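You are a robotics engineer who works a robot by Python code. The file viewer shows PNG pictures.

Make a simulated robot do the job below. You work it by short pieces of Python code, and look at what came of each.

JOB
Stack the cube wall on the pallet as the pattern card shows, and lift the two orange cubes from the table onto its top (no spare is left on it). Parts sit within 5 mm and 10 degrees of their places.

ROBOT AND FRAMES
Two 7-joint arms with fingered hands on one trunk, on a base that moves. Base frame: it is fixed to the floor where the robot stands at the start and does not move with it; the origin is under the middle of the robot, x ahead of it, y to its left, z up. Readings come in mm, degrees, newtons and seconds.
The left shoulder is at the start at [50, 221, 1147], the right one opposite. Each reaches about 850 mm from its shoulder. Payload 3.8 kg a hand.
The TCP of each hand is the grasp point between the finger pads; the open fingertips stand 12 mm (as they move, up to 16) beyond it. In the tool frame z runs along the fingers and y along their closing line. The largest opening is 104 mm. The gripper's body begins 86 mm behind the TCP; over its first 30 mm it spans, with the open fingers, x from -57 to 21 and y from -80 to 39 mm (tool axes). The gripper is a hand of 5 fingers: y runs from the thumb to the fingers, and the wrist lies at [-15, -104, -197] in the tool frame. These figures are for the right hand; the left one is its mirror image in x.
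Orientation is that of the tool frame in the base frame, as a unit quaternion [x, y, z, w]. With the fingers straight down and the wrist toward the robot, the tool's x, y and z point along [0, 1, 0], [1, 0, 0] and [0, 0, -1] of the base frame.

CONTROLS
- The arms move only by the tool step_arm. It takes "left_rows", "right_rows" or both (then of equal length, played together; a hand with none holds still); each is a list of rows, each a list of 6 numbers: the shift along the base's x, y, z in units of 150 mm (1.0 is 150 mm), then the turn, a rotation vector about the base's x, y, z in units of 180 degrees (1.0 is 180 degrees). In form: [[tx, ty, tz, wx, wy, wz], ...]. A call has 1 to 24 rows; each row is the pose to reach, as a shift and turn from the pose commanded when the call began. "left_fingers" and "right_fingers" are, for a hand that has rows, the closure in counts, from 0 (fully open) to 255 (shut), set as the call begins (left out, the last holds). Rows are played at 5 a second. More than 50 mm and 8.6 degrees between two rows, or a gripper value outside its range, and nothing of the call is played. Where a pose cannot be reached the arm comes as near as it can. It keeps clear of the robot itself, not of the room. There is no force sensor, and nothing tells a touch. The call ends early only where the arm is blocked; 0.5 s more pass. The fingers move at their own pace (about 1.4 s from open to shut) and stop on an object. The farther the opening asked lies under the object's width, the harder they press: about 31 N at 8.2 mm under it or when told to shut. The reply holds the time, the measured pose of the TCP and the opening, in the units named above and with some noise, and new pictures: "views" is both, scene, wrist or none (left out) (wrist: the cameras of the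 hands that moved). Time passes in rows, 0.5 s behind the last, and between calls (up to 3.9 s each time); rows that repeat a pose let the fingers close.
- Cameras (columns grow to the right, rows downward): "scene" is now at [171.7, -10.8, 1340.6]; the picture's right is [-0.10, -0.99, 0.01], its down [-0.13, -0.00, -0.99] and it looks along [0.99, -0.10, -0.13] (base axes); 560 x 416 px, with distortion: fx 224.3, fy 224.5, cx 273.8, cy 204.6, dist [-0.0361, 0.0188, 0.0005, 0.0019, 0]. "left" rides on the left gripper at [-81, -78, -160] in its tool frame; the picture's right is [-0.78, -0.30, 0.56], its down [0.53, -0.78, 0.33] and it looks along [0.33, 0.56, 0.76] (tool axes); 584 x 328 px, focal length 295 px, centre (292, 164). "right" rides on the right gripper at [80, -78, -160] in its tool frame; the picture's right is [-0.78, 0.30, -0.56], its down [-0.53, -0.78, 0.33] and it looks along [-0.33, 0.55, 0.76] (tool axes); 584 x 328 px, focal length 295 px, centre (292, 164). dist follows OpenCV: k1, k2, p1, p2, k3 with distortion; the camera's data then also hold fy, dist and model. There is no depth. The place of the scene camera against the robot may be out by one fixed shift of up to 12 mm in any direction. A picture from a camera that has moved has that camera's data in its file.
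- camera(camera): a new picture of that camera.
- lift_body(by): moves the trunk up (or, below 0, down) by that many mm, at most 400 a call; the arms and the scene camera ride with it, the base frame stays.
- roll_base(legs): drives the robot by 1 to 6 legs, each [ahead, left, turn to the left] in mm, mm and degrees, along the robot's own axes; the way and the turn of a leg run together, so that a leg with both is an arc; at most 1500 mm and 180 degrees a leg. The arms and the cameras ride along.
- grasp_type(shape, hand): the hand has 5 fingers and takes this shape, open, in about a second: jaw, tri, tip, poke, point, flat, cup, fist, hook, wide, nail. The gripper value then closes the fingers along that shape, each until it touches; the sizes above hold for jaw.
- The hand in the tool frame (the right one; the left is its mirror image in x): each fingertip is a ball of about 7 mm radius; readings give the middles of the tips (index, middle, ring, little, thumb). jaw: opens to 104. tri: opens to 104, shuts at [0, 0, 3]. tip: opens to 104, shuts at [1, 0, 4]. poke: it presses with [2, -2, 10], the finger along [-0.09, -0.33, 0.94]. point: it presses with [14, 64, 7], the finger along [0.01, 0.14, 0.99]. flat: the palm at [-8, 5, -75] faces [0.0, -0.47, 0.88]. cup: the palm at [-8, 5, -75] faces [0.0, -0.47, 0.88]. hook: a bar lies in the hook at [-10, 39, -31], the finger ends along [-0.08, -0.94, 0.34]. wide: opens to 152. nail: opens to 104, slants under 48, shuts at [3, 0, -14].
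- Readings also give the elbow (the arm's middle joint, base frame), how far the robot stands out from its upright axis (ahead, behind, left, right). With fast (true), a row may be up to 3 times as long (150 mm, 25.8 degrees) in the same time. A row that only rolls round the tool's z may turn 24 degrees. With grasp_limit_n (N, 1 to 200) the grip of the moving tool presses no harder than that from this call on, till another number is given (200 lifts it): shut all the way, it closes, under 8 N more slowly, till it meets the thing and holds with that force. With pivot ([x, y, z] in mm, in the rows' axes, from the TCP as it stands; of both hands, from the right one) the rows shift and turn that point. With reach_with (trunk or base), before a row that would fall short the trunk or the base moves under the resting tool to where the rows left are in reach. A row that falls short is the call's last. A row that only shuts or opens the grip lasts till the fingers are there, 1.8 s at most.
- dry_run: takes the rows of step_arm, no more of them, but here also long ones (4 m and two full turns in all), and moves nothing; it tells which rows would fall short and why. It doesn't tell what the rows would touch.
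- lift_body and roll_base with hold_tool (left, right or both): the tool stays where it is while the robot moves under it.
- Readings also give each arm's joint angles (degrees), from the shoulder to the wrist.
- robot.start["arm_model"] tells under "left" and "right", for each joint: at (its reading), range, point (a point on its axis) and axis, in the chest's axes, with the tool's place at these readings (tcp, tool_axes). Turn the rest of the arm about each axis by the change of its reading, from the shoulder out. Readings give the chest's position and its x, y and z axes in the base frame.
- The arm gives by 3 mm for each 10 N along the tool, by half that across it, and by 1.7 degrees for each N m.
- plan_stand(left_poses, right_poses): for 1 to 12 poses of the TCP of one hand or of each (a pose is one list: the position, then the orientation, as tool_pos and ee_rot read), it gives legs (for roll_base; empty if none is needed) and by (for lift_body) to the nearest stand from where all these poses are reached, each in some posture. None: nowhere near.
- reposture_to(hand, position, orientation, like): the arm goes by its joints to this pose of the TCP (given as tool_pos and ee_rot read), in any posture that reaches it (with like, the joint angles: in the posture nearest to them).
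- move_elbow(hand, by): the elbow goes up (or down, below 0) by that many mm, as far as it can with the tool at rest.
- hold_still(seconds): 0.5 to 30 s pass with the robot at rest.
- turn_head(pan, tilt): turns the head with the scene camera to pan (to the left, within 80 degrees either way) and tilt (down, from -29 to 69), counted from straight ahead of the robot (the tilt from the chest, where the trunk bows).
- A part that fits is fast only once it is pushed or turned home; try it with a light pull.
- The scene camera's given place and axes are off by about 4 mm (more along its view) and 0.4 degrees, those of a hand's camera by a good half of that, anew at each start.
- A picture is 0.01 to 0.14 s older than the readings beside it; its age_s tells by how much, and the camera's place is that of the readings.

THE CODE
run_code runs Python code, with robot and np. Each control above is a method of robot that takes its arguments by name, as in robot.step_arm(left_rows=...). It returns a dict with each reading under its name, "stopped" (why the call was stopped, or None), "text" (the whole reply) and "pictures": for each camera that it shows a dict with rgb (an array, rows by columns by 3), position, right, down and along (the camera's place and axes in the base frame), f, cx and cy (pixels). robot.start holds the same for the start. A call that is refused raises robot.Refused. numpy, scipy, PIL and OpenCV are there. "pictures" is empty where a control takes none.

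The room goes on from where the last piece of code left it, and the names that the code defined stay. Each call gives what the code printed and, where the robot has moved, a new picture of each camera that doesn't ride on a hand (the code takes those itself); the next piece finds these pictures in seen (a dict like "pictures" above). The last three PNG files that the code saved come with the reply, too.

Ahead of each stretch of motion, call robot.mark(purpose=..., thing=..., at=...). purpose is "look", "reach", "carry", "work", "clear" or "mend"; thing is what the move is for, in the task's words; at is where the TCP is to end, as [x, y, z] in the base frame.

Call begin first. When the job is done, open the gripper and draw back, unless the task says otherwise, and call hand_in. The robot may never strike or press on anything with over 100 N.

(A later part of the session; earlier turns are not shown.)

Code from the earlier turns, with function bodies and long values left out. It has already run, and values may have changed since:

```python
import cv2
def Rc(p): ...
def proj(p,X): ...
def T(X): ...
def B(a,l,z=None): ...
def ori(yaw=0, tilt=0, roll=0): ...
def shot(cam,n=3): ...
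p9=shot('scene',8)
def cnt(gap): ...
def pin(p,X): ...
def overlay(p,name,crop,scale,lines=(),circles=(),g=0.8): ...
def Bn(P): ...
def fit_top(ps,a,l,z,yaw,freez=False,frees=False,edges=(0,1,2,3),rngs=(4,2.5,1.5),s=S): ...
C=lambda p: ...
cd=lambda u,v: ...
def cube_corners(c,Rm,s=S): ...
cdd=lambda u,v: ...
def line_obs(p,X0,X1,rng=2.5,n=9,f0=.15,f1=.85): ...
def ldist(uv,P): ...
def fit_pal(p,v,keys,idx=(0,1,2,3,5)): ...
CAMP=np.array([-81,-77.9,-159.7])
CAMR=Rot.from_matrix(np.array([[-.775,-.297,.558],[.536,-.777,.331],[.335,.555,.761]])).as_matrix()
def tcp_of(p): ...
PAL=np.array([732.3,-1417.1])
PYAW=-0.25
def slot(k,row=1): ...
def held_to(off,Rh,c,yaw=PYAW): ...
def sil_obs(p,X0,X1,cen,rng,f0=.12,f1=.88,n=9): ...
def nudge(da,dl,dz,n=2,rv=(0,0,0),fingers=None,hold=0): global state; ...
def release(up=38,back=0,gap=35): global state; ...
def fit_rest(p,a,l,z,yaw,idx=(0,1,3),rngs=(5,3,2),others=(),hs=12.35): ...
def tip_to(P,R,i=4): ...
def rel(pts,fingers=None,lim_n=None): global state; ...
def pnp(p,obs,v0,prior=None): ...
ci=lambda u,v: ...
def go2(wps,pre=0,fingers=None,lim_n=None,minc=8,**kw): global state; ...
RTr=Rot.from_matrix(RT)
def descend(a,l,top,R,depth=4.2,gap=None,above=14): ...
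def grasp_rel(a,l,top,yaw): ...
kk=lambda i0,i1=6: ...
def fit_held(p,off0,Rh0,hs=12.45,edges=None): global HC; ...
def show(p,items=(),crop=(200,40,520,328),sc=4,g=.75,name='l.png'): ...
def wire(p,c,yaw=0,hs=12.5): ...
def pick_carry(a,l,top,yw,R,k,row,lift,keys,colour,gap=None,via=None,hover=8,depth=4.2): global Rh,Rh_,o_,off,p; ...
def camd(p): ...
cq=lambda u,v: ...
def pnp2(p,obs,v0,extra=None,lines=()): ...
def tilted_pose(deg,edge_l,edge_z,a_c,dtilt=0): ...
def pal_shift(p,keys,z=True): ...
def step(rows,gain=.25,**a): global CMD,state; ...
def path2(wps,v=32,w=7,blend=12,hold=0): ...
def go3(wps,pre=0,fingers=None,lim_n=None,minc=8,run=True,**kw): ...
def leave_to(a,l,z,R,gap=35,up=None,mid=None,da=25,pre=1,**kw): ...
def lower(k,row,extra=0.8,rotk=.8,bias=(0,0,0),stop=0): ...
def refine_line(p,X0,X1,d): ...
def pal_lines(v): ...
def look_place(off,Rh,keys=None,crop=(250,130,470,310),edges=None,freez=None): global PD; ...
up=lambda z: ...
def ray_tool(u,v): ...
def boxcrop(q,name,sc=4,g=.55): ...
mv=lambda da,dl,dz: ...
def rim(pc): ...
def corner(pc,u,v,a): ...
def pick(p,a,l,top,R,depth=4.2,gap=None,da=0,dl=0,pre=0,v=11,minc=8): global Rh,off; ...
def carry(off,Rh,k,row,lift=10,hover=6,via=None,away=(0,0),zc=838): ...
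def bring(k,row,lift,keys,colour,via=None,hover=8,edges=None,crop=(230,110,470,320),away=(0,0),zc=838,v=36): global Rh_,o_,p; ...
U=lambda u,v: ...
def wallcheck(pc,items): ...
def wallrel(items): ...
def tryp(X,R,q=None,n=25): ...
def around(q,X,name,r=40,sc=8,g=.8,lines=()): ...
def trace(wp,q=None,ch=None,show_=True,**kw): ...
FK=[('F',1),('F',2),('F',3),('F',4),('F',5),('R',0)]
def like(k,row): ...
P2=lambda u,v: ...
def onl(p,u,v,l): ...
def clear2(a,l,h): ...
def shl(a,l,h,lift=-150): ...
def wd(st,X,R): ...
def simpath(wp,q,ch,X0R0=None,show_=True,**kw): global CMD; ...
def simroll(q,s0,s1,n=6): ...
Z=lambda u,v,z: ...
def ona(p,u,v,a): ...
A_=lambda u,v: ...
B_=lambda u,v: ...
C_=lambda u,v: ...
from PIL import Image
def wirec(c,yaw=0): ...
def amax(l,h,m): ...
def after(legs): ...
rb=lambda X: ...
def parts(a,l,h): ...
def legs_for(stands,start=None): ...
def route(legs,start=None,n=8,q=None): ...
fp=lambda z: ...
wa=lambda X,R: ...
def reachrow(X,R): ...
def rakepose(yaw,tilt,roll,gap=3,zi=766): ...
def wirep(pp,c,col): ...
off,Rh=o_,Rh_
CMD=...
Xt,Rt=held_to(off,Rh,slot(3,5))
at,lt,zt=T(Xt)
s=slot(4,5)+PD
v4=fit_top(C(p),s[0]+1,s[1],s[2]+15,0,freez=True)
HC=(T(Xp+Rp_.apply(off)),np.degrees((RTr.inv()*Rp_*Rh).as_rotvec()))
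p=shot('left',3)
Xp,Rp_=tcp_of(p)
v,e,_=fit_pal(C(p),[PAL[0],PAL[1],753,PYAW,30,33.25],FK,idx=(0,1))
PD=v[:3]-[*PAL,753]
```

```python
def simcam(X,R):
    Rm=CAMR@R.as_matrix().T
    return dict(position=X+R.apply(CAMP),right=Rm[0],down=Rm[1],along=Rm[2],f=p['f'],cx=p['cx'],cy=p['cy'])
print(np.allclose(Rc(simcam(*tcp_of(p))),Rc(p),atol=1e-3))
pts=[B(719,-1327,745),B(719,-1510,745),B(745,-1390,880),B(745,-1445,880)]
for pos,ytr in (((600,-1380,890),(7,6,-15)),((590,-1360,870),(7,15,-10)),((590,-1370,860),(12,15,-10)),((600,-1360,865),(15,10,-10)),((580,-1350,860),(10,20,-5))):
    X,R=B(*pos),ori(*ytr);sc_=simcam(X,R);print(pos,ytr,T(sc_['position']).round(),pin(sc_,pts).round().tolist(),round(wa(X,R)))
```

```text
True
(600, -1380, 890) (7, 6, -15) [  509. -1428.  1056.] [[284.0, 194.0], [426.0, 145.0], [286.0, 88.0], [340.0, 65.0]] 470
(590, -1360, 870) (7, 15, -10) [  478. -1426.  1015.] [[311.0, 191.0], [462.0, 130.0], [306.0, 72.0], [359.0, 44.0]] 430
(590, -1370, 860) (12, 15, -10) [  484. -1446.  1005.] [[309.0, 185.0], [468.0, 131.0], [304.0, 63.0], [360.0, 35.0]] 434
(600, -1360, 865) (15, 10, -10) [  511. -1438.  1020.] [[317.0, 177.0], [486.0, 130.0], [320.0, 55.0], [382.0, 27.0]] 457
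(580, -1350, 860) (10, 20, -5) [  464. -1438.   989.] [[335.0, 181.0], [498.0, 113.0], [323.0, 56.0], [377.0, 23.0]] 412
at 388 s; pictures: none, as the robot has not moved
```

```python
X0=T(CMD[0]);Rg=CMD[1];Rf=ori(10,16,-9)
robot.mark(purpose='clear',thing='finished cube wall',at=B(585,-1358,878).tolist())
go3([(B(X0[0],X0[1],X0[2]+20),Rg,12),(B(X0[0]-6,X0[1]+1,918),Rg,20)],pre=1,fingers=cnt(35),blend=8)
go3([(B(660,-1385,915),ori(8,10,-12)),(B(585,-1358,878),Rf)],fingers=0,blend=25)
pF=shot('left',6);psF=shot('scene',8)
overlay(C(pF),'l.png',(280,20,520,200),6)
uv=proj(psF,B(*slot(3.5,3)))[0];overlay(psF,'s.png',(int(uv[0]-50),int(uv[1]-40),int(uv[0]+50),int(uv[1]+35)),11)
```

```text
rows 6 clear [(38, 'cubes', 'hand'), (47, 'wall', 'hand'), (63, 'head', 'hand')] lim 36 
stopped None | t 390.2 | TCP [  725.1 -1402.7   918.2] gap 35.1 | q [ 83.  85. -12.  38.  34. -73.  37.] elbow [  318. -1231.   972.] | base [ -198.9 -1096.4] -87.1 trunk [-71.0, 385.0]
   off cmd [0.5 0.5 0.2] tips [-0.6, 23.6, 4.1] [0.1, -26.0, 3.1]
rows 7 clear [(46, 'head', 'hand'), (53, 'neck', 'hand'), (68, 'wall', 'hand')] lim 16 
stopped None | t 392.1 | TCP [  585.1 -1356.    879.5] gap 99.5 | q [ 79. 131. -66. 104.  56. -66.  92.] elbow [  258. -1057.  1068.] | base [ -198.9 -1096.4] -87.1 trunk [-71.0, 385.0]
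   off cmd [0.1 2.  1.5] tips [-0.6, 58.4, 2.3] [0.5, -59.8, 1.1]
at 392 s; pictures: scene, l.png, s.png
```

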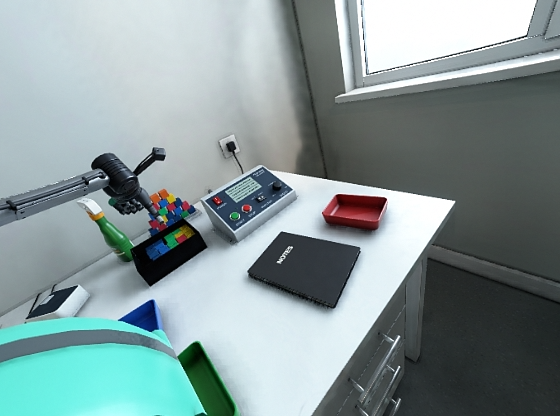

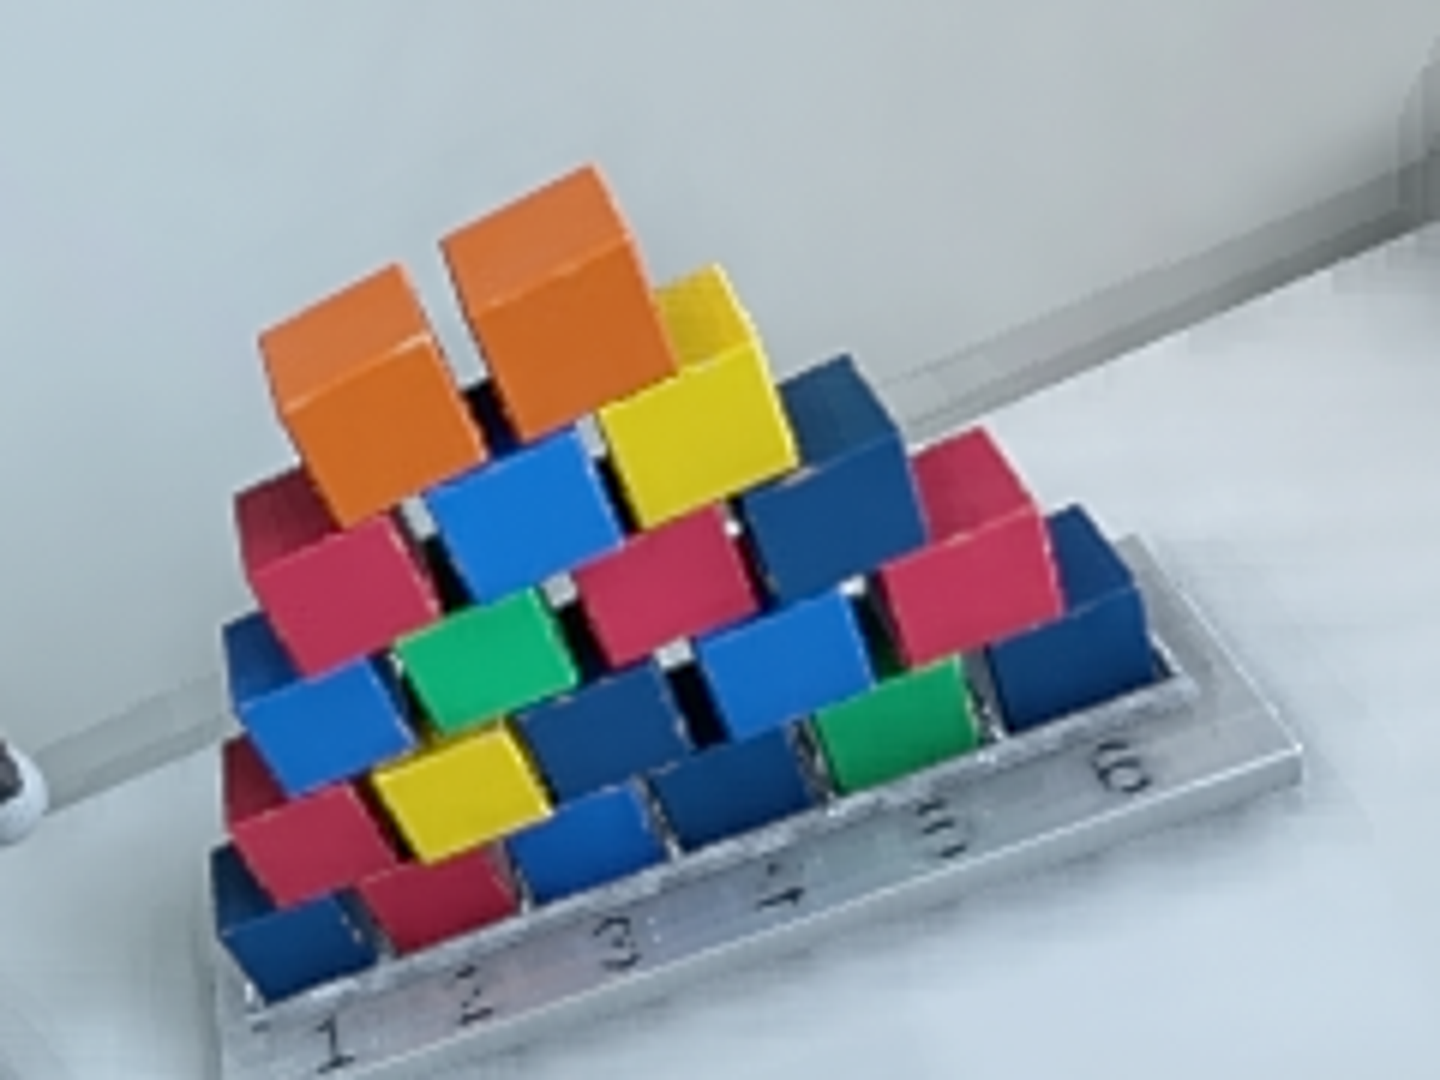

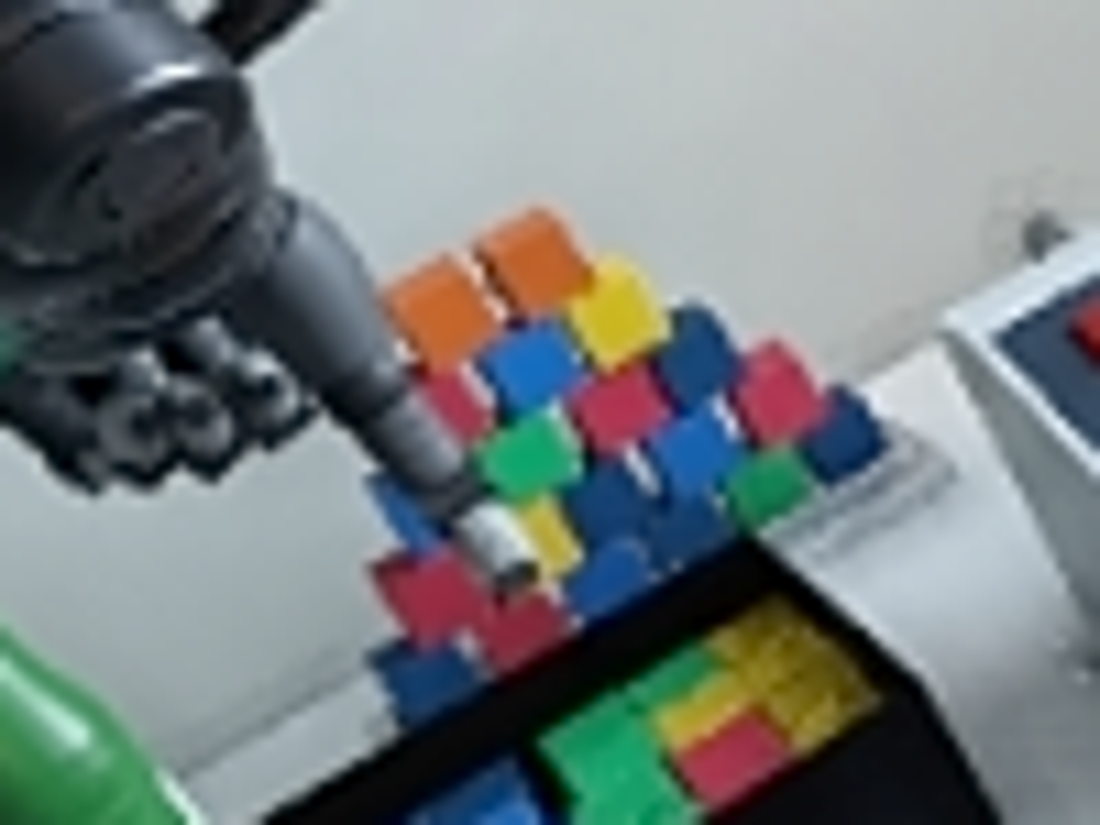

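```python
pc=C(pF)
v,e,_=fit_pal(pc,[PAL[0],PAL[1],753,PYAW,30,33.25],FK,idx=(0,1));PD=v[:3]-[*PAL,753];print('pallet',PD,e)
cells=[(k,1) for k in range(1,7)]+[(k+.5,2) for k in range(1,6)]+[(k,3) for k in range(2,6)]+[(k+.5,4) for k in range(2,5)]+[(3,5),(4,5)]
def face(c): return Bn(np.array([[c[0]-12.5,c[1]+sl*12.3,c[2]+sz*12.3] for sl,sz in((1,1),(-1,1),(-1,-1),(1,-1))]))
# rectified front view
S_=7;Lg,Zg=np.meshgrid(np.arange(-1310,-1525,-1/S_),np.arange(895,740,-1/S_));a_f=PAL[0]+PD[0]-12.5
uvg=pin(pc,Bn(np.c_[np.full(Lg.size,a_f),Lg.ravel(),Zg.ravel()])).reshape(*Lg.shape,2).astype(np.float32)
im=cv2.remap(np.uint8(255*(pc['rgb']/255.)**.8),uvg[...,0],uvg[...,1],cv2.INTER_CUBIC)
for k,row in cells:
    c=slot(k,row)+PD+[0,0,1.5]
    cv2.rectangle(im,(int((-1310-c[1]-12.5)*S_),int((895-c[2]-12.5)*S_)),(int((-1310-c[1]+12.5)*S_),int((895-c[2]+12.5)*S_)),(255,255,255),1)
Image.fromarray(im).save('l.png')
uvc=None
overlay(p9,'t.png',(55,195,150,285),11,g=.9)
```

```text
pallet [-1.7  0.2  0. ] 0.15
at 392 s; pictures: l.png, t.png
```

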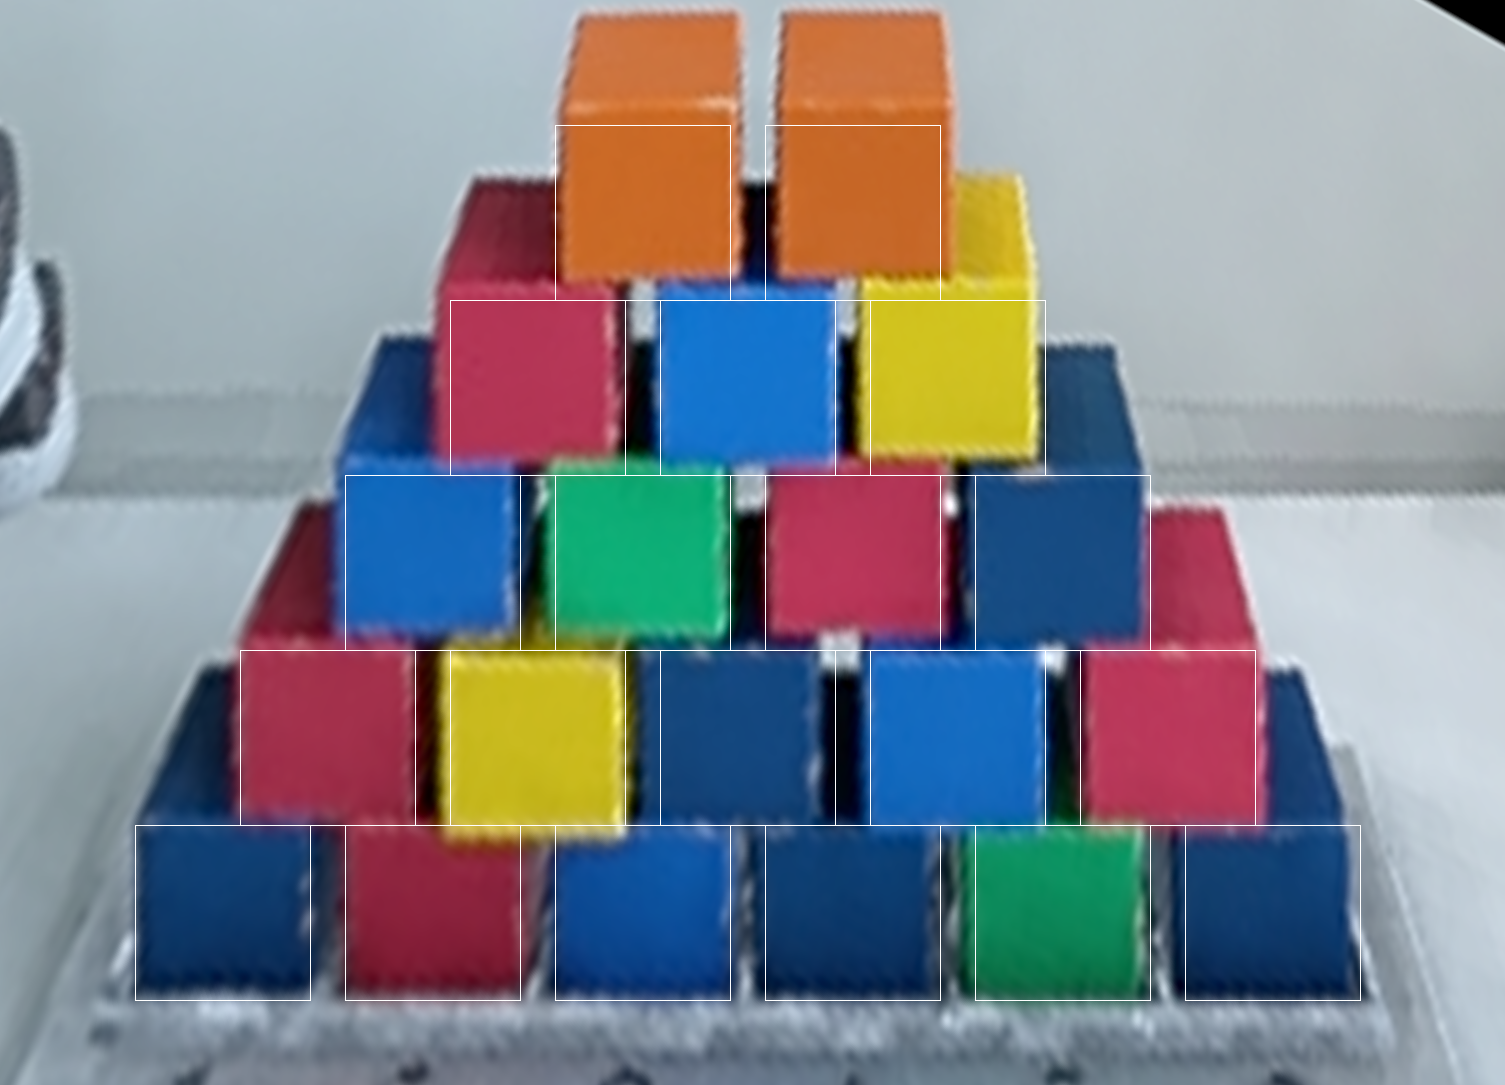

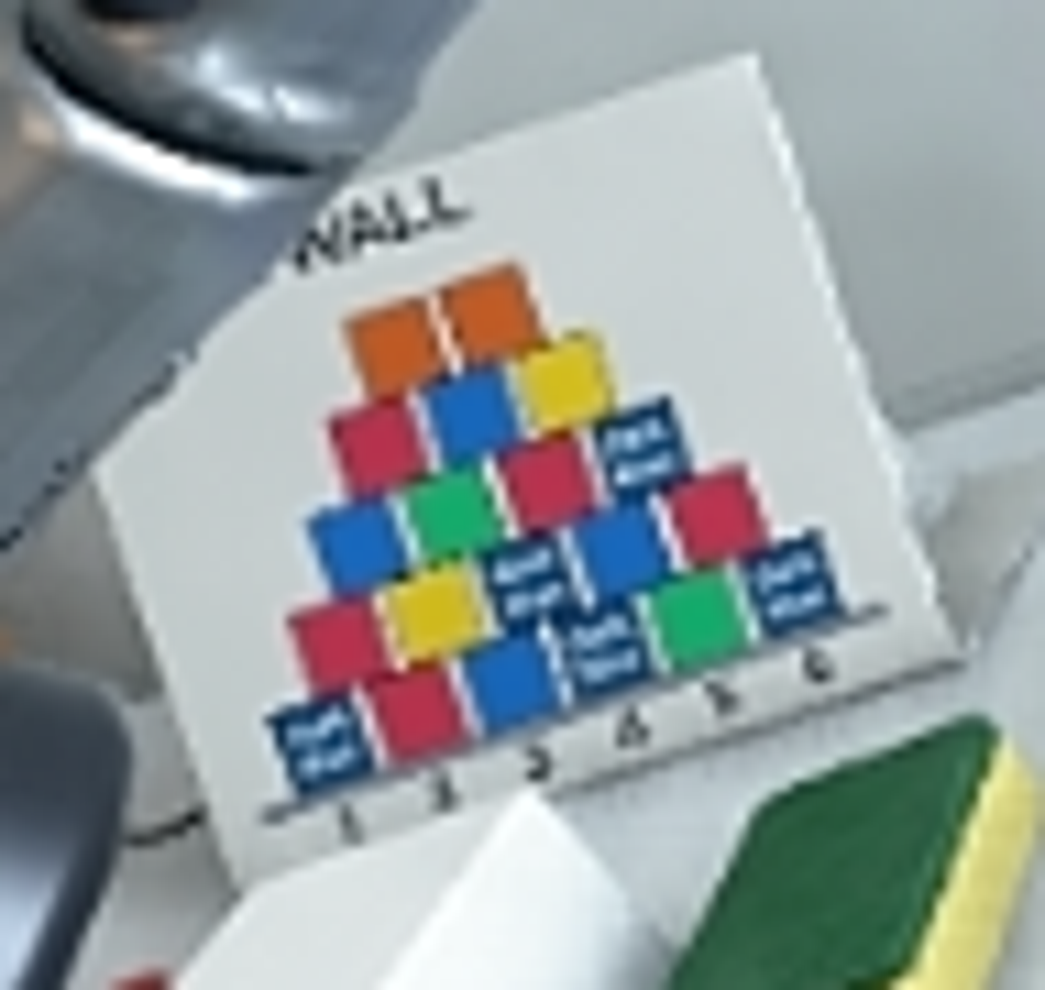

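Request:
hand_in()

```text
Handed in.
```

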